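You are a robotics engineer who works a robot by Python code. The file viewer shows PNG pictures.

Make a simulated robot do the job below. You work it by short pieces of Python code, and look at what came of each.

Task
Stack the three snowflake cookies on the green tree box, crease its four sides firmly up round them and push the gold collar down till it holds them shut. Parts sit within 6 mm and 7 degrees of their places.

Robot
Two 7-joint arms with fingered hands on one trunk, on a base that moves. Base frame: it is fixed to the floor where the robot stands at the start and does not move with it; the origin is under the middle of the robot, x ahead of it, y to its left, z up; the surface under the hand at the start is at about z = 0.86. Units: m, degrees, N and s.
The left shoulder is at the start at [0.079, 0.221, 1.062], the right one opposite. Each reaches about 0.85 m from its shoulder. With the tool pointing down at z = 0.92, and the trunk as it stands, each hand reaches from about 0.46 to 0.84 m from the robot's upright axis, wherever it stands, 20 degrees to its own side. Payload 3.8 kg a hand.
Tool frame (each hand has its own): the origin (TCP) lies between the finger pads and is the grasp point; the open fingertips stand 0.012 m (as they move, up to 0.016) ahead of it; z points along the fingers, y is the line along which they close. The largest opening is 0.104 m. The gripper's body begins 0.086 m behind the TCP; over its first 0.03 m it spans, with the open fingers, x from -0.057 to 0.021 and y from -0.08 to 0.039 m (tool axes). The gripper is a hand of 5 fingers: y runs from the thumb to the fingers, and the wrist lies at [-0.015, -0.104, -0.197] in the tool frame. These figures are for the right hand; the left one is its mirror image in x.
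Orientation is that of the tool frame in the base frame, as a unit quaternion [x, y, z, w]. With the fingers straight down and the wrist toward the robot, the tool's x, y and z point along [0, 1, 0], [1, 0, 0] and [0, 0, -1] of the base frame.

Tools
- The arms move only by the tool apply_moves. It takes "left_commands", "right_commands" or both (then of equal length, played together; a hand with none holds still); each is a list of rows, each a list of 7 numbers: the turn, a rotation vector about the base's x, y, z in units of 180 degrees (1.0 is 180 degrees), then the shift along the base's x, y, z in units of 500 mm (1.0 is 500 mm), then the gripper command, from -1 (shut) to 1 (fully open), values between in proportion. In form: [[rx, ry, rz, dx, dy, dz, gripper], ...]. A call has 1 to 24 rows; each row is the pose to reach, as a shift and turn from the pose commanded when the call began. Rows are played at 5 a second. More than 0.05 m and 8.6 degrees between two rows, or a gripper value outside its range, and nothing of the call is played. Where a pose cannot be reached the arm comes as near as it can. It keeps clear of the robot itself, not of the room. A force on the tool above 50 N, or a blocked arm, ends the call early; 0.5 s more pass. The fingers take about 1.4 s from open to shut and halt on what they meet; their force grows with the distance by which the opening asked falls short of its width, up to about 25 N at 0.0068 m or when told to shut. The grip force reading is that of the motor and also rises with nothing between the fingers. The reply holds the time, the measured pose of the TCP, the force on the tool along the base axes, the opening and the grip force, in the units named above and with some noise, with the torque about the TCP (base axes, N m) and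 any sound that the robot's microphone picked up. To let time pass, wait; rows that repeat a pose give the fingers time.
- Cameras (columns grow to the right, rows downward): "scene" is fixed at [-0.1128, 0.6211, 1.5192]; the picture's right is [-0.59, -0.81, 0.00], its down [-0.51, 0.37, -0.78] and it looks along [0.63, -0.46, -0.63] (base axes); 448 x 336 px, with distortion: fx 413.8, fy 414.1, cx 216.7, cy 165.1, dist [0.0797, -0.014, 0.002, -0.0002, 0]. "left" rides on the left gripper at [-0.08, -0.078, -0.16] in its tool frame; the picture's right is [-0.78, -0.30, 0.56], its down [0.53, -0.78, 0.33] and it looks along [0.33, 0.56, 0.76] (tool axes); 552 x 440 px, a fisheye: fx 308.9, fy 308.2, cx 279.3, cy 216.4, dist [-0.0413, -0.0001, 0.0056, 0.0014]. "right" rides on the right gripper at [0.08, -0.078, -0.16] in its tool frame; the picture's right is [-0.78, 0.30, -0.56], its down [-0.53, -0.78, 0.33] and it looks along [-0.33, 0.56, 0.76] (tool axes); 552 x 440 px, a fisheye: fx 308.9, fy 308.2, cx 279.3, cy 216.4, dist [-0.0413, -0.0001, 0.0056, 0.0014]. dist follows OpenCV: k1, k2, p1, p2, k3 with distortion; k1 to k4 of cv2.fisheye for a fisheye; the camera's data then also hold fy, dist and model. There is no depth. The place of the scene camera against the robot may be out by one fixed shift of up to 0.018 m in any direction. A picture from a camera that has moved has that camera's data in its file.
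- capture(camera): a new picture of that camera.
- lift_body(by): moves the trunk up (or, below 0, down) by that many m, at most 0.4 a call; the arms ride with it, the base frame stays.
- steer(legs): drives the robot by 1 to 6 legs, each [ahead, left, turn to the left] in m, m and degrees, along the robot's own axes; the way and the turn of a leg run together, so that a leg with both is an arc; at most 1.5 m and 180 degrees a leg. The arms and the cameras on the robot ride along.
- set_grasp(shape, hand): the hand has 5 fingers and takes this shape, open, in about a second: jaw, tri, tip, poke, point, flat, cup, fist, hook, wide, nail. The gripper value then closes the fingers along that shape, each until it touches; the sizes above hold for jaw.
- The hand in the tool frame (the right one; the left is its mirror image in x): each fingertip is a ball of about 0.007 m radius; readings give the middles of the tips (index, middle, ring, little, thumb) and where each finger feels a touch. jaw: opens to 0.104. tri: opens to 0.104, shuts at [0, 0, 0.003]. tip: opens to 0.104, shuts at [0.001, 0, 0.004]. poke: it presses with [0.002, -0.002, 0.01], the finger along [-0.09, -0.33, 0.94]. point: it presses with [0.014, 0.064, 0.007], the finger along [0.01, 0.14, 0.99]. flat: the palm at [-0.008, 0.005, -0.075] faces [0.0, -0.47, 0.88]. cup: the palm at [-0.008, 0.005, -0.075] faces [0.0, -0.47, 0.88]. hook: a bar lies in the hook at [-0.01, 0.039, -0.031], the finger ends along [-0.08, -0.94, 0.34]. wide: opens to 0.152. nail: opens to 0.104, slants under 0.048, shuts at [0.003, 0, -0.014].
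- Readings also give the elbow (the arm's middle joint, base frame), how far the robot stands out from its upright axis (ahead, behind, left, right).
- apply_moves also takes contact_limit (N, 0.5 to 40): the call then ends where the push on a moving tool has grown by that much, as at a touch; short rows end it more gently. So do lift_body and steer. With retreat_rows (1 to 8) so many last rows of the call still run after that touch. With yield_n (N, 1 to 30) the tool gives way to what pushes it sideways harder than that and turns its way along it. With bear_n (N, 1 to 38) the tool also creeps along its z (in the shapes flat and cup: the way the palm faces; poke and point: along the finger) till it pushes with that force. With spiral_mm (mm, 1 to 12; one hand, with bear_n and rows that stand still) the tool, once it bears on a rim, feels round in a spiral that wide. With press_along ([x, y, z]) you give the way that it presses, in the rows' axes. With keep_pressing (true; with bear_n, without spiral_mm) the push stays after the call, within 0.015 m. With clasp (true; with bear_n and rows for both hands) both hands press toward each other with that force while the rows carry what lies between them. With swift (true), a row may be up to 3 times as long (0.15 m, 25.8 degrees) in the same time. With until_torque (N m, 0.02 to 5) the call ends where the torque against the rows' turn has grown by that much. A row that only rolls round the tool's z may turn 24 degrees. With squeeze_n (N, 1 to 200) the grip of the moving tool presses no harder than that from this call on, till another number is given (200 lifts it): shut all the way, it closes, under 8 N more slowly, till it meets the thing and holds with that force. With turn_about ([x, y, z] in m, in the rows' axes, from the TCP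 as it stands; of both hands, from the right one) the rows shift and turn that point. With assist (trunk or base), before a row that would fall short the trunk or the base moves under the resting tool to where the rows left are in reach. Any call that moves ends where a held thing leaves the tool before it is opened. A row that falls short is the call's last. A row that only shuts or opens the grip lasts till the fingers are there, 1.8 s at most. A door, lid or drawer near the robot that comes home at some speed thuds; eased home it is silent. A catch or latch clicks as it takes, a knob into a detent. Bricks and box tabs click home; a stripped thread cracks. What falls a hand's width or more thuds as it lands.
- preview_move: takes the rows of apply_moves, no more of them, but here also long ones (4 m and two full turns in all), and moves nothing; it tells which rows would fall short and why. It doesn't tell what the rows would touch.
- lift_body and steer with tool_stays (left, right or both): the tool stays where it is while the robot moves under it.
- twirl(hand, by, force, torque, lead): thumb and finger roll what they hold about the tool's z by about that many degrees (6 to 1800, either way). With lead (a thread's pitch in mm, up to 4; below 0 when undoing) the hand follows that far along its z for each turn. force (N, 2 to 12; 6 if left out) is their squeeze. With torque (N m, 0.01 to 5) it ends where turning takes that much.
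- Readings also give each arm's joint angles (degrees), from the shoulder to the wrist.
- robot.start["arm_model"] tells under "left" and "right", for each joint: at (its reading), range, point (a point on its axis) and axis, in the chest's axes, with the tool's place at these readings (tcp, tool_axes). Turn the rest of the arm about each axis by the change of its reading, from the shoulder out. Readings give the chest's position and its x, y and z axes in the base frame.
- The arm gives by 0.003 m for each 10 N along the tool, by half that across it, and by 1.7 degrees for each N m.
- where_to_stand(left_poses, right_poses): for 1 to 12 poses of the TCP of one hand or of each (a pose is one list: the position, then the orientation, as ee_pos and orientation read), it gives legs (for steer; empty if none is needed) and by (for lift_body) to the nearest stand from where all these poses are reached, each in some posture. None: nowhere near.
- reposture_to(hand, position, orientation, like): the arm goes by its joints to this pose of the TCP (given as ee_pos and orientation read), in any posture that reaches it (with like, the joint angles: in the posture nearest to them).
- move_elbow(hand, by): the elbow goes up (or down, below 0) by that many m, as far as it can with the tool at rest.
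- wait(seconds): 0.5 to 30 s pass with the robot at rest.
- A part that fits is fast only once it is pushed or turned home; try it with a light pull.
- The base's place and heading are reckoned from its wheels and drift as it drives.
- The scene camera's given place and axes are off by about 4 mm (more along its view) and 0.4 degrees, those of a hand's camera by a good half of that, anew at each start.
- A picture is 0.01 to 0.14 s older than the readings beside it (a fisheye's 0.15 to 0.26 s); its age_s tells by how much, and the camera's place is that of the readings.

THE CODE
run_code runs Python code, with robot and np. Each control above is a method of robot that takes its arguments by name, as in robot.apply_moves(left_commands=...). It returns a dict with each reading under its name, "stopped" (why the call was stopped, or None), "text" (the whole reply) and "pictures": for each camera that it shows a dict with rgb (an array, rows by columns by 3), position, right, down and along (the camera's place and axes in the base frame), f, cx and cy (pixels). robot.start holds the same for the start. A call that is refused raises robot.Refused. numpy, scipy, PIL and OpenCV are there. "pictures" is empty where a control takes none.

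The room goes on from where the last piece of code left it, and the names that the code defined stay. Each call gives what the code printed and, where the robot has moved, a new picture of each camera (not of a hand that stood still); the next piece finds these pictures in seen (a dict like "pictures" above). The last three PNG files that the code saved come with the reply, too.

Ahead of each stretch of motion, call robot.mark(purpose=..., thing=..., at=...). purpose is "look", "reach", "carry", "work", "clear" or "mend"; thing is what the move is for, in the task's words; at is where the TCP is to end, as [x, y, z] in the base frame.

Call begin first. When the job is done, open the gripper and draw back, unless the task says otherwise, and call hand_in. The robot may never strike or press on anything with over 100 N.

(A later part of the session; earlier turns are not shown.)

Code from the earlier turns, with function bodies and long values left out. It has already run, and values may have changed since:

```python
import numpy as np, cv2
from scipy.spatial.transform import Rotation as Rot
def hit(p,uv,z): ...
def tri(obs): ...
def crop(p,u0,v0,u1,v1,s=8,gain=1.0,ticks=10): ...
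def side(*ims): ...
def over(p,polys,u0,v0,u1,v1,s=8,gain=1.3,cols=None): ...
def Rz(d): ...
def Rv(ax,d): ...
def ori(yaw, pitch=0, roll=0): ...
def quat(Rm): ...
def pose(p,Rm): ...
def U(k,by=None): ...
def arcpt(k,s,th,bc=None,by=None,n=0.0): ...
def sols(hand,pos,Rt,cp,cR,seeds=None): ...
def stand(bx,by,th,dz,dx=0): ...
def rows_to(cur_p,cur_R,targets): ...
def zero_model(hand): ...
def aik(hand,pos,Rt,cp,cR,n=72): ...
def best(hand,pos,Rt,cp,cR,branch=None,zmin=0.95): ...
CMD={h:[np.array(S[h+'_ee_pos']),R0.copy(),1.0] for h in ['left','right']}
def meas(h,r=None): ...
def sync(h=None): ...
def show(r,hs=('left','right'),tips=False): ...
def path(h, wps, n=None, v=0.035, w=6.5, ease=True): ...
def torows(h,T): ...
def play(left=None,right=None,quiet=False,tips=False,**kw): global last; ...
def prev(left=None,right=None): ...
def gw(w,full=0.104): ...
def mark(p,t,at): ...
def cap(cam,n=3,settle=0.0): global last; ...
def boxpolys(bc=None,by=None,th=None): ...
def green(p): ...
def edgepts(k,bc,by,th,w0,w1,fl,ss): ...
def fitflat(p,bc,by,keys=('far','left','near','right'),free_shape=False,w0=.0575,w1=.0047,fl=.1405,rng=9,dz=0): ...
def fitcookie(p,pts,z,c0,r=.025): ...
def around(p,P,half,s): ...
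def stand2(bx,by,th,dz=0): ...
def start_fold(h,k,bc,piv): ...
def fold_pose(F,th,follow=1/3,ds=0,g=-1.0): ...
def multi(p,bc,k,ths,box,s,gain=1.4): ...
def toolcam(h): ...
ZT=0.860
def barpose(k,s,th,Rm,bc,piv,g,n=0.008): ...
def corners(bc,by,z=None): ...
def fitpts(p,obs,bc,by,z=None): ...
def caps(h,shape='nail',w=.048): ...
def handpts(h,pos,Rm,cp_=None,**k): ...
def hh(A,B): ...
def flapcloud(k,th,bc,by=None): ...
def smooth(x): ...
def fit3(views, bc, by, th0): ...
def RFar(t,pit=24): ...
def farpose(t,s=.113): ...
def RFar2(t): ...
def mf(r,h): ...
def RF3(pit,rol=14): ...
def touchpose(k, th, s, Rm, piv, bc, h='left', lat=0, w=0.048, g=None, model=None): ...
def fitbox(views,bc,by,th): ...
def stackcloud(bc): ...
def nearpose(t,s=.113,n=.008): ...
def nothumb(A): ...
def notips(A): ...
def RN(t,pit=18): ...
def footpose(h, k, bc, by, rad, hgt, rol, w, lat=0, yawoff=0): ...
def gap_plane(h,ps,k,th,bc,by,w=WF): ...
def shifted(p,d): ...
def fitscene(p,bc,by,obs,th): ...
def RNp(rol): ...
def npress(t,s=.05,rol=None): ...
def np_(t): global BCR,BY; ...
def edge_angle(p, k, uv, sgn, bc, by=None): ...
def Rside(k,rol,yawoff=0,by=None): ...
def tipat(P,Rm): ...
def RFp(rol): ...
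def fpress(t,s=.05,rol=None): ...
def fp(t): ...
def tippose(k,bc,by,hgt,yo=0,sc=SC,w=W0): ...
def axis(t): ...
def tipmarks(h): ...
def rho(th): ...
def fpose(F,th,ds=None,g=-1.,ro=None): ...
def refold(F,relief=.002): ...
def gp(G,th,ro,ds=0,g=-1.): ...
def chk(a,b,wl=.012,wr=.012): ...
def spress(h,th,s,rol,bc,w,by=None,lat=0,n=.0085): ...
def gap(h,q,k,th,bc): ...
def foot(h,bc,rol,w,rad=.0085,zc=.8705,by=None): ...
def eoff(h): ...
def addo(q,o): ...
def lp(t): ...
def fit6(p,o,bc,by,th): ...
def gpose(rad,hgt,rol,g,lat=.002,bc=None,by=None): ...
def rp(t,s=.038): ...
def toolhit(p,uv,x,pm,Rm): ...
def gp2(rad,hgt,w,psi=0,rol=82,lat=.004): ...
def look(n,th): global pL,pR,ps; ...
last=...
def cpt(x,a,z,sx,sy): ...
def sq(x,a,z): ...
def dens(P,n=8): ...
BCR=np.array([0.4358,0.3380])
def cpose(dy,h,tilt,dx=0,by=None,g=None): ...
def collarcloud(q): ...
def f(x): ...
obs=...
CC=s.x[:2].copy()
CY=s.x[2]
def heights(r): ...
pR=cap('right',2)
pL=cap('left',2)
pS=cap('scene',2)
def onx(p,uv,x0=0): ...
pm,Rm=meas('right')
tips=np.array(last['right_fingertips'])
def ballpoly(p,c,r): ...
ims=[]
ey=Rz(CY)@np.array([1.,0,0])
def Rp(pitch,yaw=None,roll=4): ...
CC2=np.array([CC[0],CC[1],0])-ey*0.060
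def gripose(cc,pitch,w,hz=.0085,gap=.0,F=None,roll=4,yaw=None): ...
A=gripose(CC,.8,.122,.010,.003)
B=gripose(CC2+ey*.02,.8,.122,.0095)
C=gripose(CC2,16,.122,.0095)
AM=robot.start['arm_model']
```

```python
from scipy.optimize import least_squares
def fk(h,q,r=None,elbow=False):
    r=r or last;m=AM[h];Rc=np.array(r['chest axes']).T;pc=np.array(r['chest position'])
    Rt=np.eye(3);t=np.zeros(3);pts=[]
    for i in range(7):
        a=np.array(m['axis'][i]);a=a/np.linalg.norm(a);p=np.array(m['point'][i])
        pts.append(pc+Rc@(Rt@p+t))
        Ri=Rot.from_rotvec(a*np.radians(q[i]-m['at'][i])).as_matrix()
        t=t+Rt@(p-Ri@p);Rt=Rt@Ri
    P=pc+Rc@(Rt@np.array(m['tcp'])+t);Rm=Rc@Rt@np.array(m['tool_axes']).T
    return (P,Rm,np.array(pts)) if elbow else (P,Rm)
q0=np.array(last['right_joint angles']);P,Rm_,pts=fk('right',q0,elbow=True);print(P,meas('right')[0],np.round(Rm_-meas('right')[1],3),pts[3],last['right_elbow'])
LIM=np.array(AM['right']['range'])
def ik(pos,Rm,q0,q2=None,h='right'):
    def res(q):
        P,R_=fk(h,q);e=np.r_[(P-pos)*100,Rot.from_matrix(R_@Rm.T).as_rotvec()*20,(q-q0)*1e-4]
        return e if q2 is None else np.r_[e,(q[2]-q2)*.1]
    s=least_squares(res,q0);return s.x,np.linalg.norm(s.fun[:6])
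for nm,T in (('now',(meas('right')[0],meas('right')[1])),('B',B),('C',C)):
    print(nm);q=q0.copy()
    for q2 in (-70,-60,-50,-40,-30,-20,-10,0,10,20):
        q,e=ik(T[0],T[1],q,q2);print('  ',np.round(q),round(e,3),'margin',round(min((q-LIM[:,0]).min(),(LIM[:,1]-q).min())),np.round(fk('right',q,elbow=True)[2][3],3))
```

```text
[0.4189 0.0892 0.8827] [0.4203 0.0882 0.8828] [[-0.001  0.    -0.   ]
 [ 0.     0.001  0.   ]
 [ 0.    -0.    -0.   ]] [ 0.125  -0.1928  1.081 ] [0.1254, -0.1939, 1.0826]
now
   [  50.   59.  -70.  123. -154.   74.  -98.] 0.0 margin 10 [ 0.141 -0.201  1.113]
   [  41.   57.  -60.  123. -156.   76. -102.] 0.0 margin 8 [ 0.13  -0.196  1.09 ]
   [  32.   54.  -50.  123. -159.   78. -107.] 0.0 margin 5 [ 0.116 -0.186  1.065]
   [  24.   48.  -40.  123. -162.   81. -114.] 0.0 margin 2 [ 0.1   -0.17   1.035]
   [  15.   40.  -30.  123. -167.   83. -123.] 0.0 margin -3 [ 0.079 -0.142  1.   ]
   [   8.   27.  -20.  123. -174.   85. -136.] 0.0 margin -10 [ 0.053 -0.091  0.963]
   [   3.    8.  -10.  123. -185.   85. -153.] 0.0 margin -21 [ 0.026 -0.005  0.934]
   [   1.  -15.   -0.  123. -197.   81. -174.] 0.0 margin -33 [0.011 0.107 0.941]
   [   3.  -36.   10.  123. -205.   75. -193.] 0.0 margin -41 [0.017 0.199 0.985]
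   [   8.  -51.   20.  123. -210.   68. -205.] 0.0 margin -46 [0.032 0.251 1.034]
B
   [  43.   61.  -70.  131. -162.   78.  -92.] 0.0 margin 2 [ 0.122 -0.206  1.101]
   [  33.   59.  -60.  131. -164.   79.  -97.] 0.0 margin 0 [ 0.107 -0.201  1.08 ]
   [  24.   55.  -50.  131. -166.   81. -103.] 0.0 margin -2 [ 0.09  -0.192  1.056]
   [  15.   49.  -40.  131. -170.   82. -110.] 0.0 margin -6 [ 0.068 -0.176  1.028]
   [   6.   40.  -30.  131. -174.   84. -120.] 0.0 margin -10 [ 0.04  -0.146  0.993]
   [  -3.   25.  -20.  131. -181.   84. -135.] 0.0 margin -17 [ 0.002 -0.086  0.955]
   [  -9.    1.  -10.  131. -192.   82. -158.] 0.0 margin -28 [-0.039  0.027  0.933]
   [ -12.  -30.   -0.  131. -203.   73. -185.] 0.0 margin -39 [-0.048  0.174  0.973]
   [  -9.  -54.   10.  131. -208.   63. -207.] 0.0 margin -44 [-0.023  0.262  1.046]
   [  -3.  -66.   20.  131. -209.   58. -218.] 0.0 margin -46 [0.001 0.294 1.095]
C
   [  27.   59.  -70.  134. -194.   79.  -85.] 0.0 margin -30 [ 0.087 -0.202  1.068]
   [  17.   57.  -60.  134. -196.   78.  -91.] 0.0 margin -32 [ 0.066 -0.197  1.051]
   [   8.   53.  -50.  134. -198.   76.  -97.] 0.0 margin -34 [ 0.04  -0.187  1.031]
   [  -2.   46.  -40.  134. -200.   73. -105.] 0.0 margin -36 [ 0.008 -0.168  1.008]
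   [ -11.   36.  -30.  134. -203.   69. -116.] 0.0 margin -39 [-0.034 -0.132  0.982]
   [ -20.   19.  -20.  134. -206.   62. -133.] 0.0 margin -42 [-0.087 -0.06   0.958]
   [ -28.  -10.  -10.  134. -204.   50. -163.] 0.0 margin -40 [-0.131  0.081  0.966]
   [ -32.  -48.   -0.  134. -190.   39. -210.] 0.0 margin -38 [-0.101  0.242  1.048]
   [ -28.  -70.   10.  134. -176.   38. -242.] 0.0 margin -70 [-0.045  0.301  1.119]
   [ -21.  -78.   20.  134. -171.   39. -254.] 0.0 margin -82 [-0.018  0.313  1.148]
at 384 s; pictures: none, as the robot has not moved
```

```python
en=Rz(-8.8)@np.array([1.,0,0]);et=Rz(-8.8)@np.array([0,1.,0]);E0=np.array([.3135,.08,0])  # outer edge of the trim
def edgecc(y,yaw,oh=.007):
    m=E0+et*((y-.08)/et[1])-en*oh/np.cos(np.radians(yaw+8.8))**0
    return m+Rz(yaw)@np.array([.051,0,0])
def best(T,qs=(-90,-75,-60,-45,-30),q=None):
    out=[];q=q0.copy() if q is None else q
    for q2 in qs:
        q,e=ik(T[0],T[1],q,q2)
        if e<.01: out.append((round(min((q-LIM[:,0]).min(),(LIM[:,1]-q).min())),np.round(q).astype(int).tolist()))
    return max(out) if out else None
for y in (.14,.09,.04,-.01):
    for yaw in (-11,5,20,35):
        T=gripose(edgecc(y,yaw),16,.115,yaw=yaw);print(y,yaw,best(T))
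print('box')
for yaw in (6,96):
    for h,dy,tl in ((.165,-.066,18),(.135,-.066,18),(.135,0,18),(.11,0,0),(.08,0,0)):
        g=gripose(np.r_[BCR,0],16,.113,yaw=yaw);c0=np.r_[BCR,ZT+.006]
        Rt=Rv(np.cross([0,0,1],U('right')),tl);T=(np.r_[BCR,ZT+h]+U('left')*dy+Rt@(g[0]-c0),Rt@g[1])
        print(yaw,h,dy,tl,best(T))
```

```text
0.14 -11 (-24, [49, 52, -90, 130, -188, 85, -78])
0.14 5 (-24, [49, 59, -90, 131, -188, 68, -87])
0.14 20 (-13, [-6, 42, -30, 131, -177, 50, -142])
0.14 35 (8, [-2, 48, -30, 129, -156, 41, -160])
0.09 -11 (-26, [47, 64, -90, 134, -190, 78, -76])
0.09 5 (-25, [-9, 52, -30, 134, -189, 55, -117])
0.09 20 (-12, [-7, 60, -30, 133, -176, 41, -127])
0.09 35 (9, [-4, 65, -30, 130, -155, 30, -149])
0.04 -11 (-27, [46, 75, -90, 136, -191, 70, -74])
0.04 5 (-26, [-11, 71, -30, 136, -190, 48, -100])
0.04 20 (-20, [-10, 78, -30, 133, -184, 32, -107])
0.04 35 (1, [-8, 81, -30, 130, -163, 17, -132])
-0.01 -11 (-30, [44, 85, -90, 137, -194, 61, -71])
-0.01 5 (-34, [45, 90, -90, 135, -198, 42, -76])
-0.01 20 (-37, [46, 92, -90, 132, -201, 24, -82])
-0.01 35 (-32, [49, 93, -90, 128, -196, 7, -94])
box
6 0.165 -0.066 18 (8, [81, 42, -90, 125, -156, 67, -78])
6 0.135 -0.066 18 (2, [76, 42, -90, 123, -162, 65, -78])
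6 0.135 0 18 (1, [76, 29, -90, 117, -163, 71, -76])
6 0.11 0 0 (1, [74, 20, -90, 110, -163, 84, -90])
6 0.08 0 0 (-4, [69, 20, -90, 108, -168, 82, -90])
96 0.165 -0.066 18 (-41, [81, 42, -90, 84, -205, -53, -84])
96 0.135 -0.066 18 (-42, [78, 40, -90, 82, -206, -53, -87])
96 0.135 0 18 (-44, [78, 32, -90, 80, -208, -47, -83])
96 0.11 0 0 (-59, [51, 16, -45, 81, -93, 75, -231])
96 0.08 0 0 (-250, [78, 27, -90, 79, -414, 49, 117])
at 384 s; pictures: none, as the robot has not moved
```

```python
def flip(q): q=np.array(q,float);return np.r_[q[:4],q[4]+180,-q[5],q[6]+180]
qf=flip(q0)
def marg(q):return round(min((q-LIM[:,0]).min(),(LIM[:,1]-q).min()))
q=qf.copy()
seqs=[('A',A),('B',B),('C',C)]
for h,dy,tl in ((.165,-.066,18),(.135,-.066,18),(.135,0,18),(.11,0,0),(.08,0,0)):
    g=gripose(np.r_[BCR,0],16,.113,yaw=6);c0=np.r_[BCR,ZT+.006]
    Rt=Rv(np.cross([0,0,1],U('right')),tl);seqs.append(((h,dy,tl),(np.r_[BCR,ZT+h]+U('left')*dy+Rt@(g[0]-c0),Rt@g[1])))
seqs.append(('press',(np.r_[BCR,ZT+.066],Rp(0,6))))
for nm,T in seqs:
    q,e=ik(T[0],T[1],q,-50);print(nm,np.round(q),round(e,3),marg(q),np.round(fk('right',q,elbow=True)[2][[3,5]],2).tolist())
E=(np.array([.42,.06,.955]),Rp(4,-8));qE,e=ik(*E,qf,-50);print('E',np.round(qE),e)
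for S in [((.42,.06,.96),(-8,4)),((.46,.03,.98),(5,15)),((.48,.03,1.0),(15,25)),((.50,.03,1.02),(25,35)),((.48,.06,1.02),(30,30)),((.46,0,.98),(20,20)),((.47,-.03,.98),(15,25))]:
    qS,e=ik(np.array(S[0]),Rp(S[1][1],S[1][0]),q0,-56)
    Ps=np.array([fk('right',qS+(qE-qS)*u)[0] for u in np.linspace(0,1,21)])
    d=E[0]-Ps[0];t=np.clip((Ps-Ps[0])@d/max(d@d,1e-6),0,1);dev=np.linalg.norm(Ps-Ps[0]-t[:,None]*d,axis=1)
    print(S,np.round(qS),marg(qS),'dev',dev.max().round(3),'len',np.linalg.norm(np.diff(Ps,axis=0),axis=1).sum().round(2));print('    ',np.round(Ps[::4],2).tolist())
```

```text
A [ 29.  53. -50. 124.  18. -78.  74.] 0.0 20 [[0.11, -0.19, 1.06], [0.3, 0.08, 1.06]]
B [ 24.  55. -50. 131.  14. -81.  77.] 0.0 13 [[0.09, -0.19, 1.06], [0.26, 0.09, 1.06]]
C [  8.  53. -50. 134. -18. -76.  83.] 0.0 10 [[0.04, -0.19, 1.03], [0.19, 0.1, 1.01]]
(0.165, -0.066, 18) [ 40.  29. -50. 125.  13. -77.  70.] 0.0 19 [[0.18, -0.09, 1.02], [0.29, 0.19, 1.16]]
(0.135, -0.066, 18) [ 35.  29. -50. 123.   9. -73.  69.] 0.0 21 [[0.16, -0.09, 1.01], [0.29, 0.19, 1.13]]
(0.135, 0, 18) [ 32.  13. -50. 117.  -2. -77.  64.] 0.0 27 [[0.15, -0.01, 0.98], [0.29, 0.26, 1.13]]
(0.11, 0, 0) [ 28.   3. -50. 110. -16. -85.  47.] 0.0 26 [[0.14, 0.05, 0.96], [0.28, 0.3, 1.12]]
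(0.08, 0, 0) [ 24.   3. -50. 108. -18. -80.  48.] 0.0 26 [[0.12, 0.04, 0.96], [0.28, 0.3, 1.09]]
press [ 38.   4. -50. 101.   4. -92.  50.] 0.0 23 [[0.18, 0.04, 0.99], [0.33, 0.3, 1.12]]
E [ 41.  66. -50. 131.  32. -77.  72.] 7.680673960610541e-07
((0.42, 0.06, 0.96), (-8, 4)) [  47.   67.  -56.  131. -146.   76. -106.] 13 dev 0.277 len 0.75
     [[0.42, 0.06, 0.96], [0.37, 0.22, 1.02], [0.39, 0.25, 1.15], [0.48, 0.18, 1.18], [0.51, 0.1, 1.07], [0.42, 0.06, 0.95]]
((0.46, 0.03, 0.98), (5, 15)) [  47.   78.  -56.  128. -147.   51. -116.] 16 dev 0.255 len 0.71
     [[0.46, 0.03, 0.98], [0.41, 0.18, 1.06], [0.44, 0.19, 1.18], [0.51, 0.11, 1.18], [0.51, 0.06, 1.07], [0.42, 0.06, 0.95]]
((0.48, 0.03, 1.0), (15, 25)) [  45.   82.  -56.  125. -152.   32. -119.] 12 dev 0.23 len 0.68
     [[0.48, 0.03, 1.0], [0.44, 0.16, 1.09], [0.47, 0.15, 1.2], [0.52, 0.06, 1.18], [0.51, 0.03, 1.06], [0.42, 0.06, 0.95]]
((0.5, 0.03, 1.02), (25, 35)) [  44.   83.  -56.  119. -155.   12. -121.] 9 dev 0.212 len 0.67
     [[0.5, 0.03, 1.02], [0.46, 0.13, 1.12], [0.49, 0.09, 1.22], [0.53, 0.01, 1.19], [0.52, 0.0, 1.06], [0.42, 0.06, 0.95]]
((0.48, 0.06, 1.02), (30, 30)) [  47.   82.  -56.  122. -128.   17. -148.] 22 dev 0.205 len 0.64
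     [[0.48, 0.06, 1.02], [0.46, 0.15, 1.13], [0.49, 0.11, 1.22], [0.54, 0.03, 1.17], [0.51, 0.01, 1.05], [0.42, 0.06, 0.95]]
((0.46, 0, 0.98), (20, 20)) [  43.   88.  -56.  123. -132.   24. -138.] 21 dev 0.235 len 0.65
     [[0.46, 0.0, 0.98], [0.45, 0.12, 1.09], [0.49, 0.1, 1.19], [0.53, 0.03, 1.16], [0.51, 0.01, 1.05], [0.42, 0.06, 0.95]]
((0.47, -0.03, 0.98), (15, 25)) [  39.   91.  -56.  122. -155.   19. -115.] 9 dev 0.238 len 0.66
     [[0.47, -0.03, 0.98], [0.45, 0.1, 1.08], [0.48, 0.09, 1.19], [0.53, 0.01, 1.17], [0.51, 0.0, 1.05], [0.42, 0.06, 0.95]]
at 384 s; pictures: none, as the robot has not moved
```

```python
CC2=np.r_[CC,0]-ey*0.0587
A=gripose(CC,-4,.108,.009,.001);Bq=gripose(CC2,-4,.108,.009,yaw=-9)
print(A[0],Bq[0],ik(Bq[0],Bq[1],q0,-60))
T=path('right',[A],3,ease=False);sv=CMD['right'];CMD['right']=[A[0],A[1],A[2]];T2=path('right',[Bq],8);CMD['right']=sv
T=T+T2+[T2[-1]]
txt=robot.preview_move(right_commands=torows('right',T))['text'];print(txt)
if 'short' not in txt:
    mark('mend','gold collar',Bq[0])
    r=play(right=T,tips=True);heights(r)
    pR=cap('right',3);pL=cap('left',2)
    over(pR,[dens(sq([CC2[0],CC2[1],-9],.051,.0123),20)],100,130,440,440,3,1.4).save('d15.png')
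```

```text
[0.416  0.0888 0.8763] [0.3571 0.1002 0.8763] (array([  36.4125,   60.3266,  -60.    ,  132.2374, -155.1874,   79.7489,  -99.8959]), np.float64(3.577888196537387e-07))
every row is in reach
right fingertips at the last pose, as now bent (base frame): [[0.41, 0.099, 0.87], [0.408, 0.082, 0.869], [0.405, 0.066, 0.872], [0.399, 0.049, 0.886], [0.301, 0.109, 0.879]]
t 386.6 stopped None
right pos [0.3578 0.1003 0.8776] err [0.7 0.1 1.3] rot [ 0.3  0.1 -0. ] F [0.6, -0.5, 0.6] w 0.107 gf 0.1 q [34.4, 59.7, -57.7, 132.4, -155.2, 80.2, -100.9] el [0.1121, -0.2017, 1.0853]
   tips [[0.0058, 0.0611, 0.002], [-0.0106, 0.0618, 0.0032], [-0.027, 0.0616, -0.0013], [-0.0434, 0.059, -0.0212], [0.0001, -0.0618, 0.001]]
    left_touch: [-, [0.014, 0.0465, 0.0039], -, -, [0.0006, -0.0373, -0.028]] | right joints allow a turn about the tool's z of: [290.0, -50.0]
touch z [] centres [0.8716, 0.8691, 0.8724, 0.8911, 0.8811]
at 387 s; pictures: scene, right, d15.png
```

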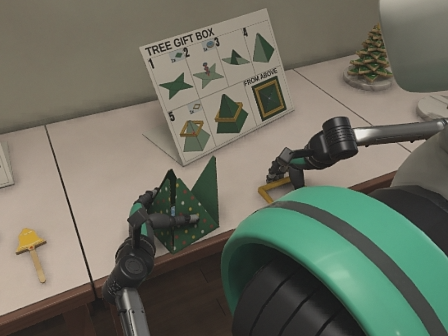

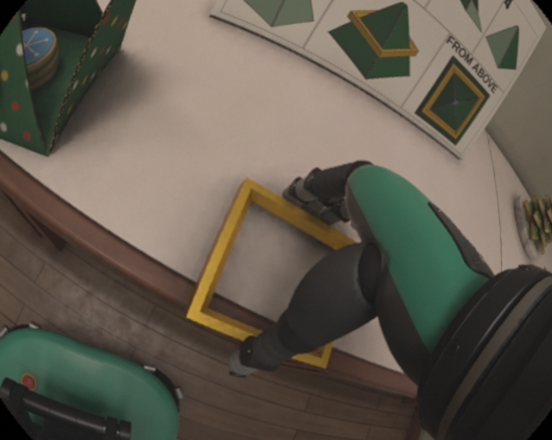

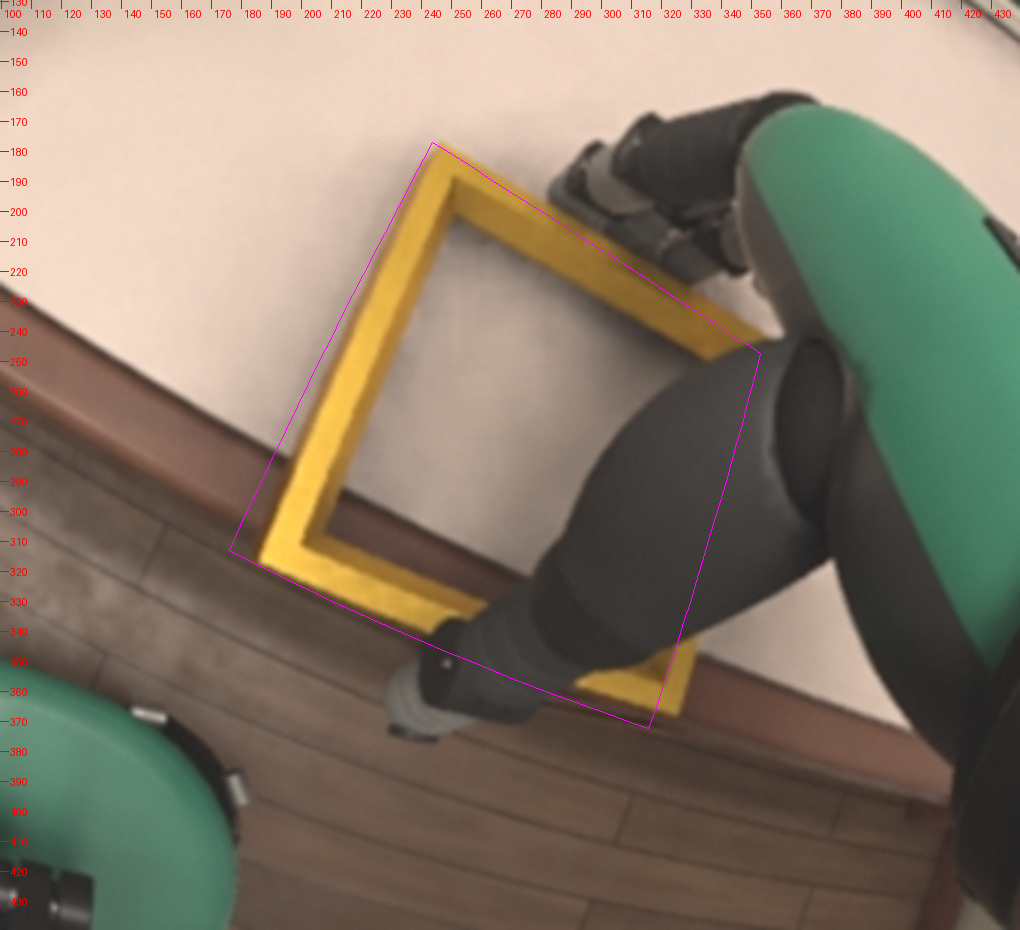

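```python
side(crop(pR,170,280,230,340,10,1.5),crop(pR,225,165,275,225,10,1.5),crop(pR,290,325,350,385,10,1.5)).save('d16.png')
print(obs,pR['position'])
for uv in ((100,254.5),(140,281),(170,298.5),(360,376),(400,391)):
    print(uv,hit(pR,uv,ZT)[0].round(4),hit(pR,uv,ZT-.01)[0].round(4))
for uv in ((100,224),(140,252),(190,280),(250,311),(340,350),(400,370)):
    print('white',uv,hit(pR,uv,ZT)[0].round(4))
```

```text
[('ob', -1, 1, (165.5, 316.5)), ('ot', -1, 1, (169.5, 316)), ('ot', 1, 1, (234, 189.5)), ('it', -1, 1, (183, 311)), ('it', 1, 1, (237, 201)), ('ir', 1, 1, (235.5, 212.5)), ('ot', -1, -1, (301.5, 375)), ('it', -1, -1, (297.5, 365))] [0.3045 0.1782 1.049 ]
(100, 254.5) [0.3343 0.2055 0.86  ] [0.3359 0.2069 0.85  ]
(140, 281) [0.3287 0.1763 0.86  ] [0.33   0.1762 0.85  ]
(170, 298.5) [0.325  0.1555 0.86  ] [0.3261 0.1543 0.85  ]
(360, 376) [ 0.3016 -0.0034  0.86  ] [ 0.3015 -0.0131  0.85  ]
(400, 391) [ 0.2894 -0.0601  0.86  ] [ 0.2886 -0.0727  0.85  ]
white (100, 224) [0.352  0.2129 0.86  ]
white (140, 252) [0.3456 0.1822 0.86  ]
white (190, 280) [0.3404 0.1467 0.86  ]
white (250, 311) [0.3334 0.1028 0.86  ]
white (340, 350) [0.3209 0.0229 0.86  ]
white (400, 370) [ 0.3101 -0.0546  0.86  ]
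at 387 s; pictures: d16.png
```

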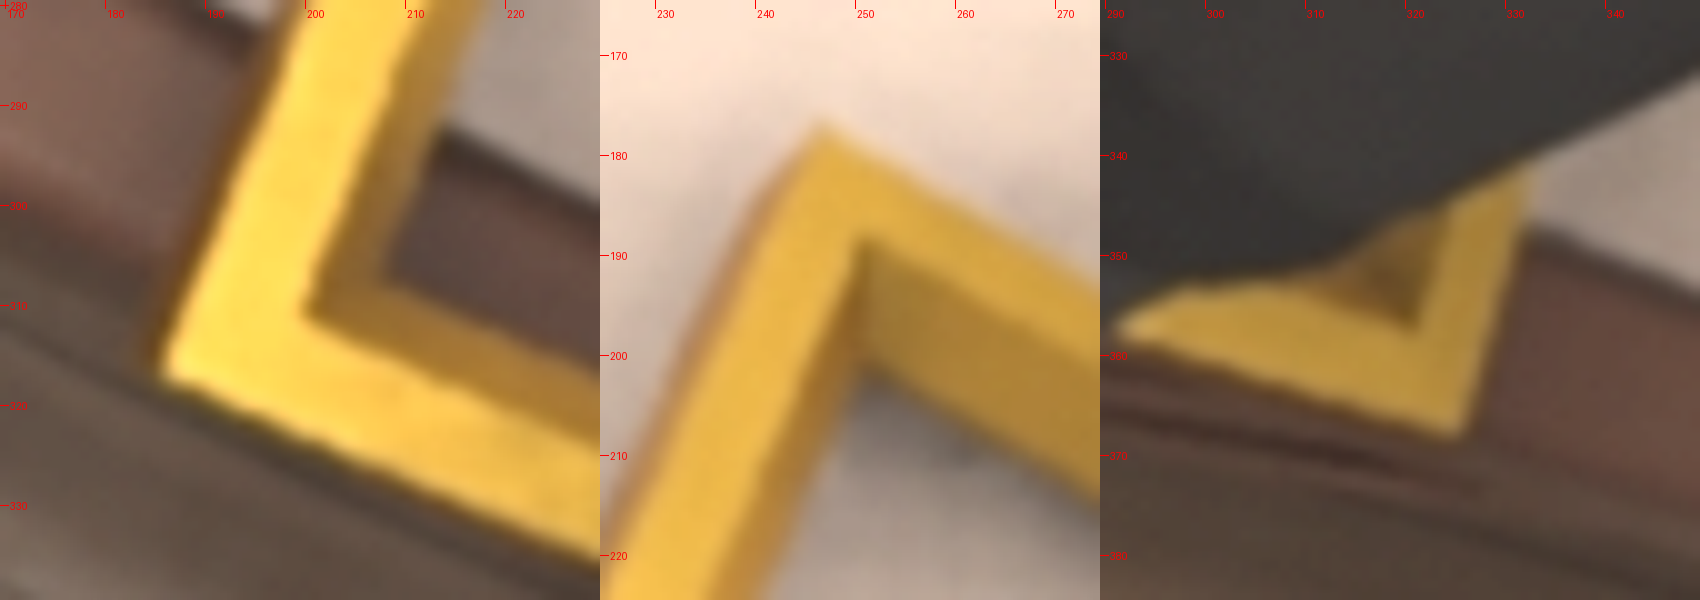

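```python
obs=[('ot',-1,1,(185,316.7)),('ot',1,1,(246,176.3)),('it',-1,1,(199.2,310.7)),('it',1,1,(250,187.5)),('ir',1,1,(250,200)),('ir',-1,1,(207.3,307)),('ot',-1,-1,(325.3,367.7)),('it',-1,-1,(321,357.3))]
s=least_squares(f,[CC2[0],CC2[1],-9,0.001]);print(s.x,np.round(s.fun,1))
CC=s.x[:2].copy();CY=float(s.x[2])
nf=np.r_[CC,0]-Rz(CY)@np.array([.051,0,0]);print('near face mid',nf,'trim x there',np.interp(nf[1],[-.0034,.1555],[.3016,.325]))
q0=np.array(last['right_joint angles'])
for S in [((.47,.03,1.0),(25,35)),((.46,.03,.98),(28,35)),((.45,.03,.98),(30,38)),((.44,.04,.98),(32,36)),((.44,.02,.97),(28,32)),((.42,.03,.97),(32,32)),((.42,.05,.97),(35,32))]:
    qS,e=ik(np.array(S[0]),Rp(S[1][1],S[1][0]),q0,-56);qE=flip(qS)
    Ps=np.array([fk('right',qS+(qE-qS)*u)[0] for u in np.linspace(0,1,21)])
    print(S,np.round(qS),marg(qS),marg(qE),'dev',np.linalg.norm(Ps-Ps[0],axis=1).max().round(3),'box',Ps.min(0).round(2),Ps.max(0).round(2),'wrist',fk('right',qS,elbow=True)[2][[3,5]].round(2).tolist())
```

```text
[ 0.3613  0.09   -6.293   0.0023] [ 0.2 -0.3 -0.4 -0.3 -0.6  0.5  0.1 -0.2  0.7  0.5  0.2 -0.1  0.  -0.3 -0.1 -0. ]
near face mid [0.3106 0.0956 0.    ] trim x there 0.31617564459519193
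((0.47, 0.03, 1.0), (25, 35)) [  38.   88.  -56.  124. -188.   11.  -90.] -24 20 dev 0.073 box [0.45 0.02 1.  ] [0.5  0.07 1.07] wrist [[0.05, -0.26, 1.2], [0.3, -0.08, 1.1]]
((0.46, 0.03, 0.98), (28, 35)) [  34.   88.  -56.  122. -212.    8.  -68.] -48 22 dev 0.06 box [0.45 0.01 0.98] [0.49 0.06 1.04] wrist [[0.04, -0.26, 1.2], [0.3, -0.09, 1.08]]
((0.45, 0.03, 0.98), (30, 38)) [  31.   90.  -56.  122.  -75.  -10. -207.] -35 22 dev 0.038 box [0.44 0.01 0.97] [0.47 0.05 1.02] wrist [[0.04, -0.26, 1.21], [0.29, -0.1, 1.07]]
((0.44, 0.04, 0.98), (32, 36)) [  32.   90.  -56.  124.  -69.   -7. -213.] -41 20 dev 0.049 box [0.43 0.02 0.98] [0.47 0.06 1.03] wrist [[0.04, -0.26, 1.21], [0.29, -0.09, 1.08]]
((0.44, 0.02, 0.97), (28, 32)) [  32.   92.  -56.  124. -213.    7.  -66.] -49 20 dev 0.059 box [ 0.43 -0.    0.97] [0.47 0.05 1.03] wrist [[0.03, -0.26, 1.22], [0.28, -0.1, 1.08]]
((0.42, 0.03, 0.97), (32, 32)) [  31.   94.  -56.  126. -242.    6.  -38.] -78 18 dev 0.054 box [0.41 0.   0.97] [0.45 0.05 1.02] wrist [[0.03, -0.26, 1.23], [0.27, -0.1, 1.08]]
((0.42, 0.05, 0.97), (35, 32)) [  32.   91.  -56.  126. -228.    3.  -54.] -64 18 dev 0.066 box [0.41 0.02 0.97] [0.46 0.08 1.03] wrist [[0.04, -0.26, 1.21], [0.28, -0.08, 1.08]]
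at 387 s; pictures: none, as the robot has not moved
```

```python
res=[]
for P_ in ((.44,.04,.98),(.45,.03,.98),(.43,.05,.975)):
  for yaw in (22,28,34,40):
    for pit in (18,23,28):
        qS,e=ik(np.array(P_),Rp(pit,yaw),q0,-56);qE=flip(qS)
        if marg(qS)<12 or marg(qE)<12: continue
        F_=[fk('right',qS+(qE-qS)*u) for u in np.linspace(0,1,21)];Ps=np.array([a[0] for a in F_])
        pts_=np.array([[0,-.07,0],[0,.07,0],[-.045,.065,-.02],[.1,-.09,-.17],[-.06,.04,-.08]])
        Q=np.concatenate([a[0]+pts_@a[1].T for a in F_])
        res.append((np.linalg.norm(Ps-Ps[0],axis=1).max().round(3),P_,yaw,pit,np.round(qS).tolist(),Q.min(0).round(2).tolist(),Q.max(0).round(2).tolist()))
for x in sorted(res)[:12]:print(x)
print(robot.reposture_to.__doc__)
```

```text
(np.float64(0.096), (0.43, 0.05, 0.975), 34, 28, [37.0, 89.0, -56.0, 126.0, -132.0, 8.0, -148.0], [0.24, -0.15, 0.94], [0.5, 0.11, 1.19])
(np.float64(0.098), (0.45, 0.03, 0.98), 28, 28, [38.0, 89.0, -56.0, 124.0, -148.0, 11.0, -129.0], [0.26, -0.15, 0.95], [0.52, 0.1, 1.2])
(np.float64(0.126), (0.43, 0.05, 0.975), 28, 23, [39.0, 87.0, -56.0, 129.0, -141.0, 20.0, -135.0], [0.24, -0.12, 0.95], [0.5, 0.13, 1.21])
(np.float64(0.128), (0.44, 0.04, 0.98), 28, 23, [41.0, 87.0, -56.0, 126.0, -133.0, 19.0, -142.0], [0.25, -0.13, 0.95], [0.51, 0.12, 1.21])
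(np.float64(0.129), (0.45, 0.03, 0.98), 28, 23, [42.0, 87.0, -56.0, 124.0, -126.0, 18.0, -149.0], [0.27, -0.15, 0.95], [0.52, 0.11, 1.21])
(np.float64(0.132), (0.45, 0.03, 0.98), 22, 23, [41.0, 87.0, -56.0, 127.0, -145.0, 23.0, -127.0], [0.26, -0.13, 0.95], [0.52, 0.12, 1.21])
(np.float64(0.133), (0.44, 0.04, 0.98), 22, 23, [40.0, 87.0, -56.0, 129.0, -150.0, 25.0, -123.0], [0.25, -0.11, 0.95], [0.51, 0.14, 1.21])
(np.float64(0.157), (0.43, 0.05, 0.975), 28, 18, [43.0, 85.0, -56.0, 128.0, -128.0, 27.0, -146.0], [0.26, -0.11, 0.95], [0.51, 0.14, 1.22])
(np.float64(0.159), (0.44, 0.04, 0.98), 28, 18, [44.0, 85.0, -56.0, 125.0, -122.0, 26.0, -151.0], [0.27, -0.13, 0.96], [0.53, 0.13, 1.23])
(np.float64(0.16), (0.45, 0.03, 0.98), 28, 18, [45.0, 85.0, -56.0, 123.0, -117.0, 26.0, -156.0], [0.28, -0.14, 0.96], [0.54, 0.12, 1.23])
(np.float64(0.161), (0.43, 0.05, 0.975), 22, 18, [42.0, 85.0, -56.0, 130.0, -140.0, 32.0, -131.0], [0.25, -0.09, 0.95], [0.51, 0.16, 1.22])
(np.float64(0.161), (0.45, 0.03, 0.98), 22, 18, [45.0, 85.0, -56.0, 126.0, -132.0, 30.0, -139.0], [0.27, -0.12, 0.96], [0.53, 0.13, 1.22])
None
at 387 s; pictures: none, as the robot has not moved
```

```python
S=(np.array([.44,.04,.98]),Rp(25,28),gw(.126,.152))
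T=path('right',[(np.array([.361,.099,.905]),Rp(-4,-8),None),(np.array([.405,.07,.952]),Rp(7,10),gw(.12,.152)),S])
q=q0.copy()
for t in T: q,e=ik(t[0],t[1],q,-57);print(np.round(q),end=' ')
print(len(T))
txt=robot.preview_move(right_commands=torows('right',T))['text'];print(txt)
if 'short' not in txt:
    mark('mend','gold collar',S[0])
    r=play(right=T,tips=True)
```

```text
[  36.   60.  -57.  134. -153.   81. -102.] [  40.   63.  -57.  135. -150.   80. -104.] [  42.   67.  -57.  136. -148.   74. -108.] [  43.   71.  -57.  135. -146.   67. -112.] [  44.   74.  -57.  134. -144.   60. -117.] [  44.   78.  -57.  133. -143.   52. -121.] [  44.   81.  -57.  133. -143.   44. -124.] [  43.   84.  -57.  131. -143.   35. -127.] [  42.   86.  -57.  129. -142.   26. -130.] [  41.   88.  -57.  128. -141.   19. -133.] [  40.   88.  -57.  127. -140.   16. -135.] 11
every row is in reach
right fingertips at the last pose, as now bent (base frame): [[0.487, 0.072, 1.005], [0.497, 0.058, 1.004], [0.503, 0.043, 1.006], [0.502, 0.023, 1.022], [0.391, 0.014, 0.954]]
t 389.3 stopped None
right pos [0.4404 0.0389 0.9803] err [ 0.4 -1.1  0.3] rot [-0.3 -0.2  0.1] F [-0.7, 0.1, 0.1] w 0.1253 gf 0.0 q [34.6, 88.2, -51.0, 126.9, -140.5, 16.4, -135.3] el [0.0492, -0.2607, 1.206]
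   tips [[0.0057, 0.0698, -0.0042], [-0.0107, 0.0702, -0.0021], [-0.0269, 0.0699, -0.0057], [-0.0437, 0.0669, -0.0265], [-0.0002, -0.0702, -0.0044]]
    left_touch: [-, [0.0131, 0.0459, 0.0038], -, -, [0.0003, -0.0374, -0.028]] | right joints allow a turn about the tool's z of: [340.0, 0.0]
at 389 s; pictures: scene, right
```

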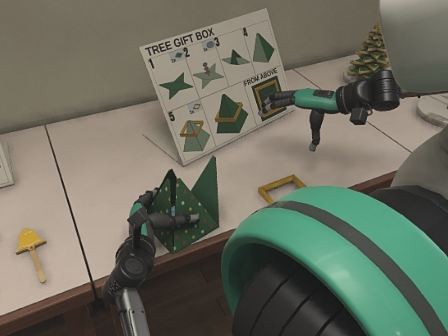

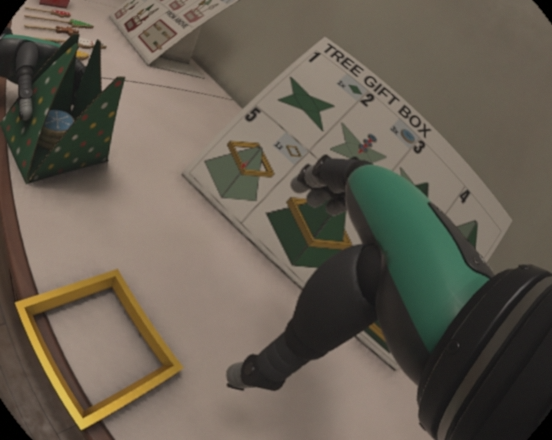

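```python
pS1=cap('right',3)
qS=np.array(last['right_joint angles']);qE=flip(qS)
F_=[fk('right',qS+(qE-qS)*u) for u in np.linspace(0,1,31)]
pts_=np.array([[0,-.078,0],[0,.078,0],[-.05,.075,-.02],[.1,-.09,-.17],[-.06,.04,-.08]])
Q=np.concatenate([a[0]+pts_@a[1].T for a in F_]);print(qE,Q.min(0),Q.max(0))
pm,Rm=meas('right')
mark('mend','gold collar',pm)
r=robot.reposture_to(hand='right',position=pm.tolist(),orientation=Rot.from_matrix(Rm).as_quat().tolist(),like=qE.tolist());last=r
CMD['right']=[pm,Rm,CMD['right'][2]]
show(r,tips=True)
```

```text
[ 34.6  88.2 -51.  126.9  39.5 -16.4  44.7] [ 0.2499 -0.1364  0.9479] [0.5189 0.1242 1.2072]
t 393.5 stopped None
left pos [0.4373 0.3374 0.9129] err [-1.2  0.3  2.5] rot [-0.1 -0.   0.1] F [0.2, -0.4, -0.2] w 0.0923 gf 0.5 q [-1.1, 23.7, -12.0, 105.4, 80.2, -32.9, 20.1] el [-0.0194, 0.5831, 0.9548]
   tips [[-0.006, 0.0512, 0.0032], [0.0113, 0.0522, 0.0041], [0.0277, 0.0614, -0.0018], [0.043, 0.0692, -0.0281], [-0.0001, -0.0528, 0.004]]
right pos [0.4401 0.04   0.9808] err [-0.3  1.1  0.5] rot [ 0.2  0.1 -0.1] F [0.1, 0.5, 0.3] w 0.1253 gf 0.1 q [27.8, 88.1, -44.3, 126.8, 39.7, -16.2, 44.3] el [0.0462, -0.2625, 1.2067]
   tips [[0.0057, 0.0698, -0.0042], [-0.0107, 0.0702, -0.0021], [-0.0269, 0.0699, -0.0057], [-0.0437, 0.0669, -0.0265], [-0.0002, -0.0702, -0.0044]]
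    left_touch: [-, [0.0135, 0.0459, 0.0034], -, -, -]
at 394 s; pictures: scene
```

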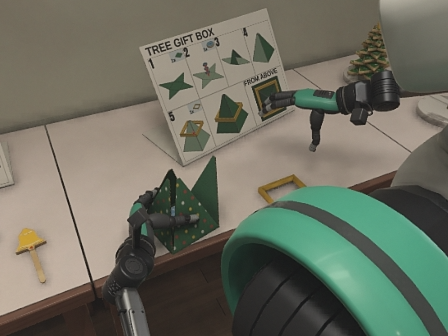

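```python
FG=(-.0107,.0645,.0015)
G=gripose(CC,16,.126,.0072,0,F=FG,yaw=CY);print(G[0])
ey=Rz(CY)@np.array([1.,0,0])
T=path('right',[(G[0]+[.025,-.018,.085],Rp(18,4),None),(G[0]+[.003,-.002,.052],G[1],None),(G[0]+[0,0,.03],G[1],None)]);T=T+[T[-1]]
q=np.array(last['right_joint angles'])
for t in T:
    q,e=ik(t[0],t[1],q,-46);print(np.round(q).astype(int),np.round(t[0]+t[1]@[0,-.0702,-.0044],3))
txt=robot.preview_move(right_commands=torows('right',T))['text'];print(txt)
if 'short' not in txt:
    mark('reach','gold collar',G[0])
    r=play(right=T,tips=True);heights(r)
    pR=cap('right',3);pL=cap('left',2)
    pm,Rm=meas('right')
    side(over(pR,[dens(sq([CC[0],CC[1],CY],.051,.0135),20)],130,150,420,420,3,1.4),over(pL,[dens(sq([CC[0],CC[1],CY],.051,.0135),20)],380,280,520,440,5,1.4)).save('d17.png')
```

```text
[0.357  0.0971 0.8516]
[ 29  88 -46 129  31 -20  54] [0.375 0.014 0.953]
[ 27  87 -46 133  21 -28  66] [0.36  0.028 0.948]
[ 26  85 -46 137  15 -37  72] [0.345 0.042 0.941]
[ 24  81 -46 139  11 -47  76] [0.331 0.055 0.933]
[ 21  76 -46 141   7 -56  78] [0.319 0.069 0.923]
[ 18  70 -46 142   3 -65  79] [0.306 0.083 0.911]
[ 14  63 -46 142  -3 -73  79] [0.294 0.098 0.896]
[ 10  59 -46 140  -8 -74  79] [0.29  0.104 0.878]
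[  9  58 -46 138 -10 -73  79] [0.289 0.104 0.866]
[  9  58 -46 138 -10 -73  79] [0.289 0.104 0.866]
every row is in reach
right fingertips at the last pose, as now bent (base frame): [[0.423, 0.096, 0.905], [0.422, 0.079, 0.902], [0.42, 0.063, 0.905], [0.409, 0.045, 0.923], [0.289, 0.104, 0.866]]
t 395.7 stopped None
right pos [0.3576 0.0953 0.8807] err [ 0.6 -1.8 -0.9] rot [0.1 0.  0.2] F [-0.6, -0.6, -0.9] w 0.1253 gf 0.0 q [20.3, 62.9, -58.2, 138.5, -8.7, -73.9, 86.6] el [0.0699, -0.2172, 1.0759]
   tips [[0.0057, 0.0698, -0.0042], [-0.0107, 0.0702, -0.0021], [-0.0269, 0.0699, -0.0057], [-0.0437, 0.0669, -0.0265], [-0.0002, -0.0702, -0.0044]]
    left_touch: [-, [0.0134, 0.0458, 0.0032], -, -, [-0.0007, -0.032, -0.0437]] | right joints allow a turn about the tool's z of: [80.0, -60.0]
touch z [] centres [0.9043, 0.9013, 0.9036, 0.9216, 0.8656]
at 396 s; pictures: scene, right, d17.png
```

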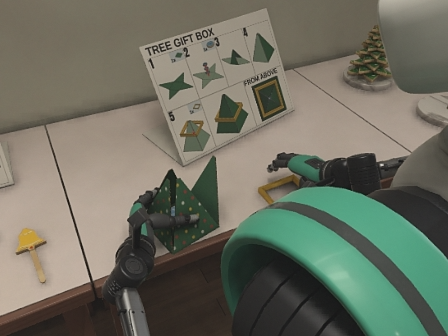

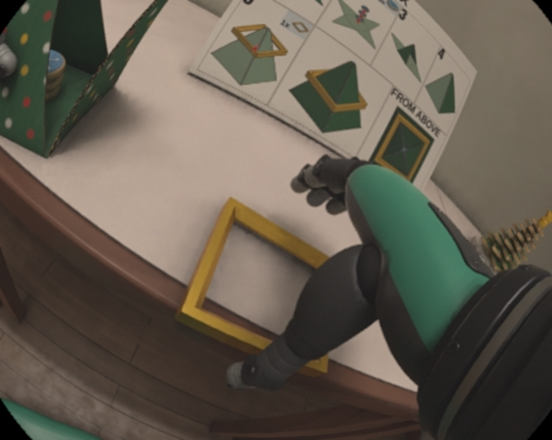

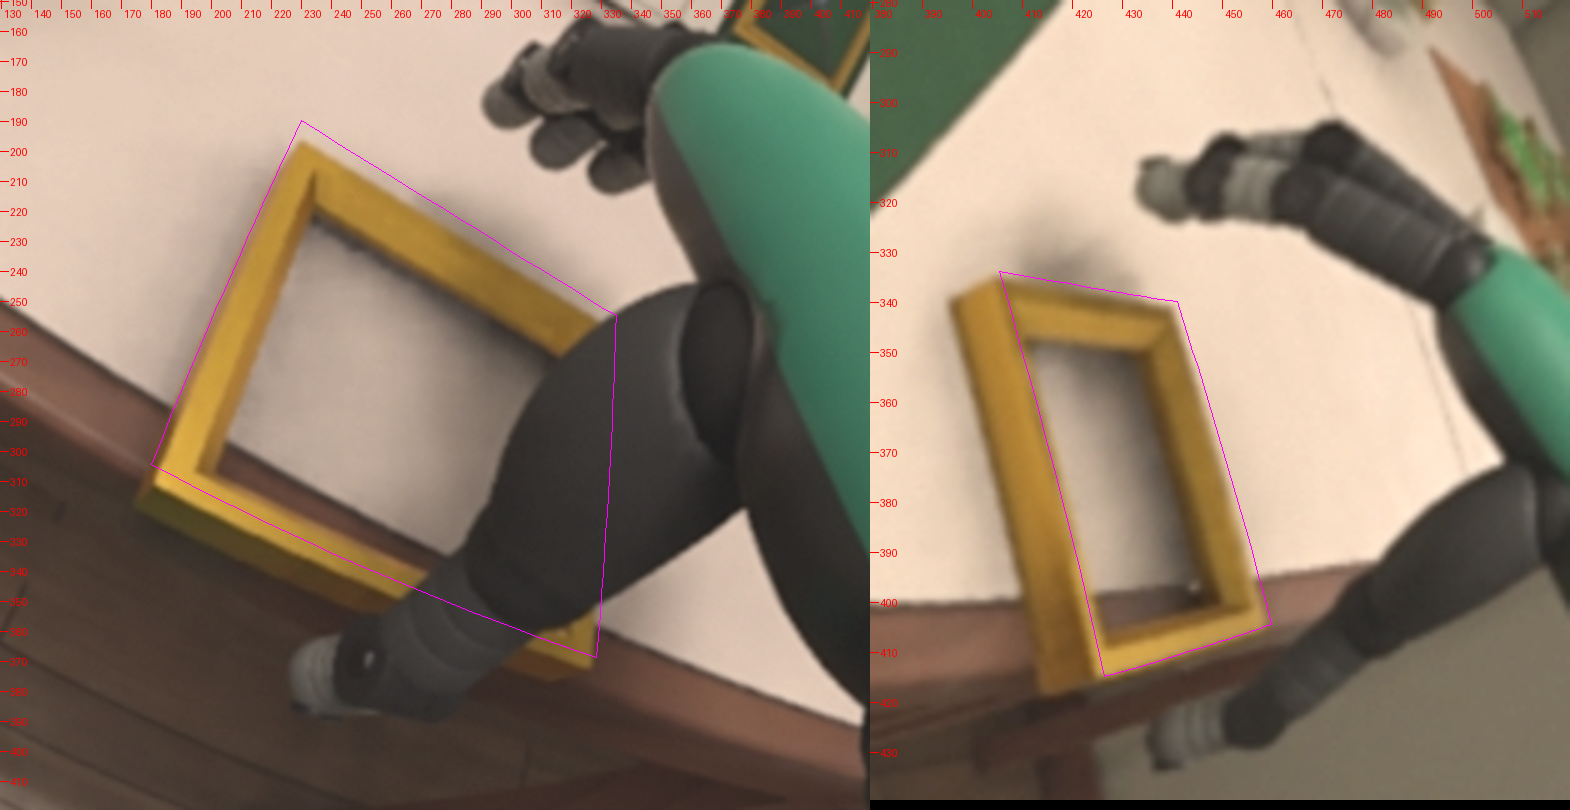

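```python
side(crop(pR,165,285,225,345,10,1.6),crop(pR,210,185,260,245,10,1.6),crop(pR,290,335,350,395,10,1.8)).save('d18.png')
```

```text
at 396 s; pictures: d18.png
```

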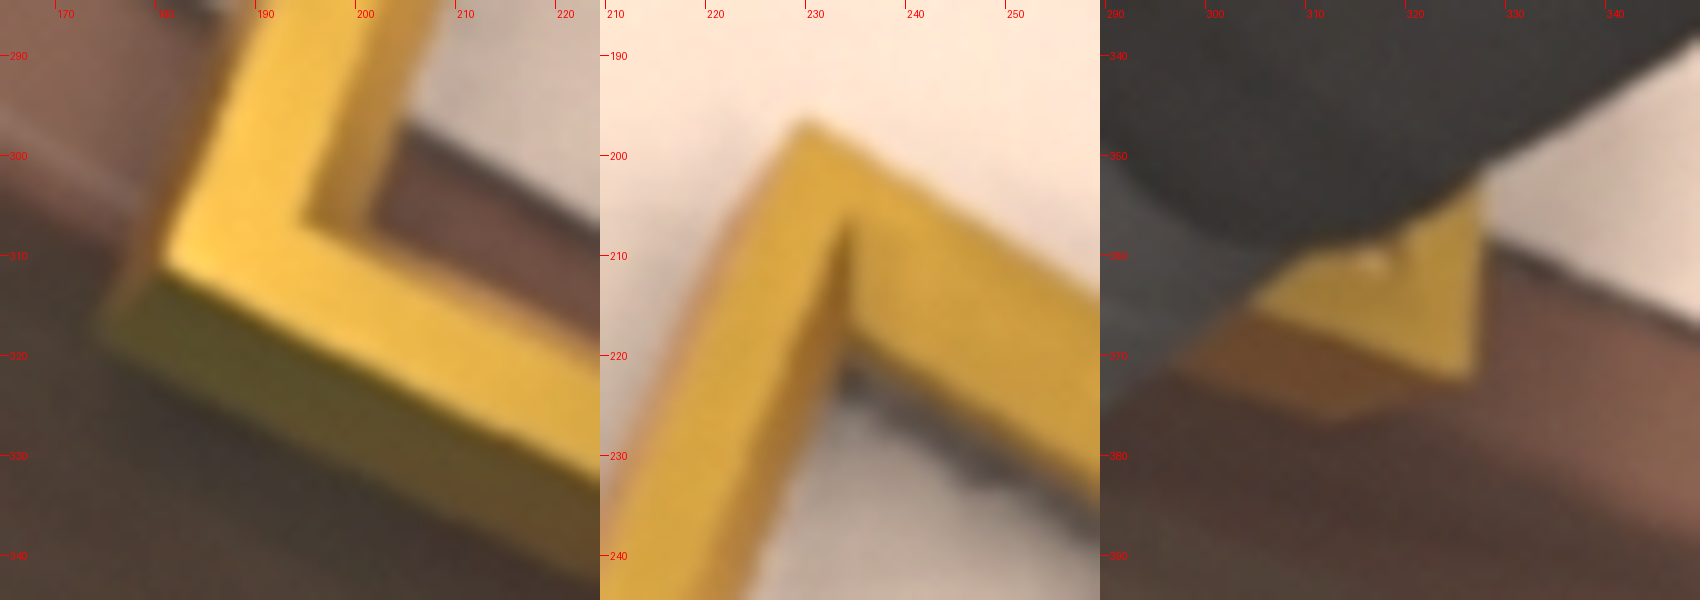

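```python
obs=[('ot',-1,1,(180.2,310.6)),('ob',-1,1,(173,317.5)),('ot',1,1,(229.6,195.6)),('it',-1,1,(194,306)),('it',1,1,(234.3,205.3)),('ir',1,1,(234,216.5)),('ot',-1,-1,(326.2,372.2)),('ob',-1,-1,(312,376.7))]
s=least_squares(f,[CC[0],CC[1],CY,0.001]);print(s.x,np.round(s.fun,1))
if np.abs(s.fun).max()<1.5 and np.linalg.norm(s.x[:2]-CC)<.008:
    CCf=s.x[:2].copy();CYf=float(s.x[2]);dz=s.x[3]-.0023
    G=gripose(CCf,16,.126,.0072+min(dz,0)*.5,0,F=FG,yaw=CYf);print(G[0],dz)
    mark('reach','gold collar',G[0])
    T=path('right',[G],6);T=T+[T[-1]]*2
    r=play(right=T,tips=True,contact_limit=5);heights(r)
    pR=cap('right',3);pL=cap('left',2)
    side(over(pR,[dens(sq([CCf[0],CCf[1],CYf],.051,.0123+s.x[3]),20)],130,130,420,420,3,1.4),crop(pL,380,280,520,440,5,1.4)).save('d19.png')
```

```text
[ 0.3599  0.0884 -6.3955 -0.003 ] [-0.2 -0.5  0.4 -0.4 -0.4  0.  -0.6  0.2 -0.4 -0.4  0.4  1.4 -0.6  0.3  1.6 -0.3]
at 396 s; pictures: none, as the robot has not moved
```

```python
CCf=s.x[:2].copy();CYf=float(s.x[2])
G=gripose(CCf,16,.122,.0072,0.0005,F=FG,yaw=CYf);print(G[0])
mark('reach','gold collar',G[0])
T=path('right',[(G[0]+[0,0,.004],G[1],G[2])],5,ease=False)
T+=[(G[0]+[0,0,z],G[1],G[2]) for z in (.002,0,-.002,-.004,-.006,-.008,-.010)]
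r=play(right=T,tips=True,contact_limit=2.5);heights(r)
pR=cap('right',3,.3);pL=cap('left',2)
side(over(pR,[dens(sq([CCf[0],CCf[1],CYf],.051,.0123+s.x[3]),20)],130,130,420,420,3,1.4),crop(pL,380,280,520,440,5,1.4)).save('d19.png')
```

```text
[0.356  0.0954 0.8516]
t 398.7 stopped stopped in row 12 (right hand): the force on the tool changed by as much as was asked; the commanded pose now lies on the row's line, as far along as the tool got
right pos [0.357  0.0951 0.8454] err [0. 0. 0.] rot [0. 0. 0.] F [0.2, -0.7, 0.3] w 0.1219 gf 0.0 q [17.4, 60.9, -60.0, 133.7, -14.5, -70.6, 89.0] el [0.0644, -0.2118, 1.0665]
   tips [[0.0064, 0.0677, -0.0018], [-0.0111, 0.0681, -0.0018], [-0.0268, 0.0684, -0.0044], [-0.0422, 0.0663, -0.0263], [0.0001, -0.0696, -0.0031]]
    left_touch: [-, [0.0132, 0.0466, 0.004], -, -, -] | right_touch: [[0.0077, 0.0599, -0.0113], [-0.0127, 0.0698, 0.0043], -, -, -] | right joints allow a turn about the tool's z of: [90.0, -60.0] | stopped in row 12 (right hand): the force on the tool changed by as much as was asked; the commanded pose now lies on the row's line, as far along as the tool got
touch z [0.8737, 0.8602, None, None, None] centres [0.8668, 0.8657, 0.8672, 0.8865, 0.8286]
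at 399 s; pictures: scene, right, d19.png
```

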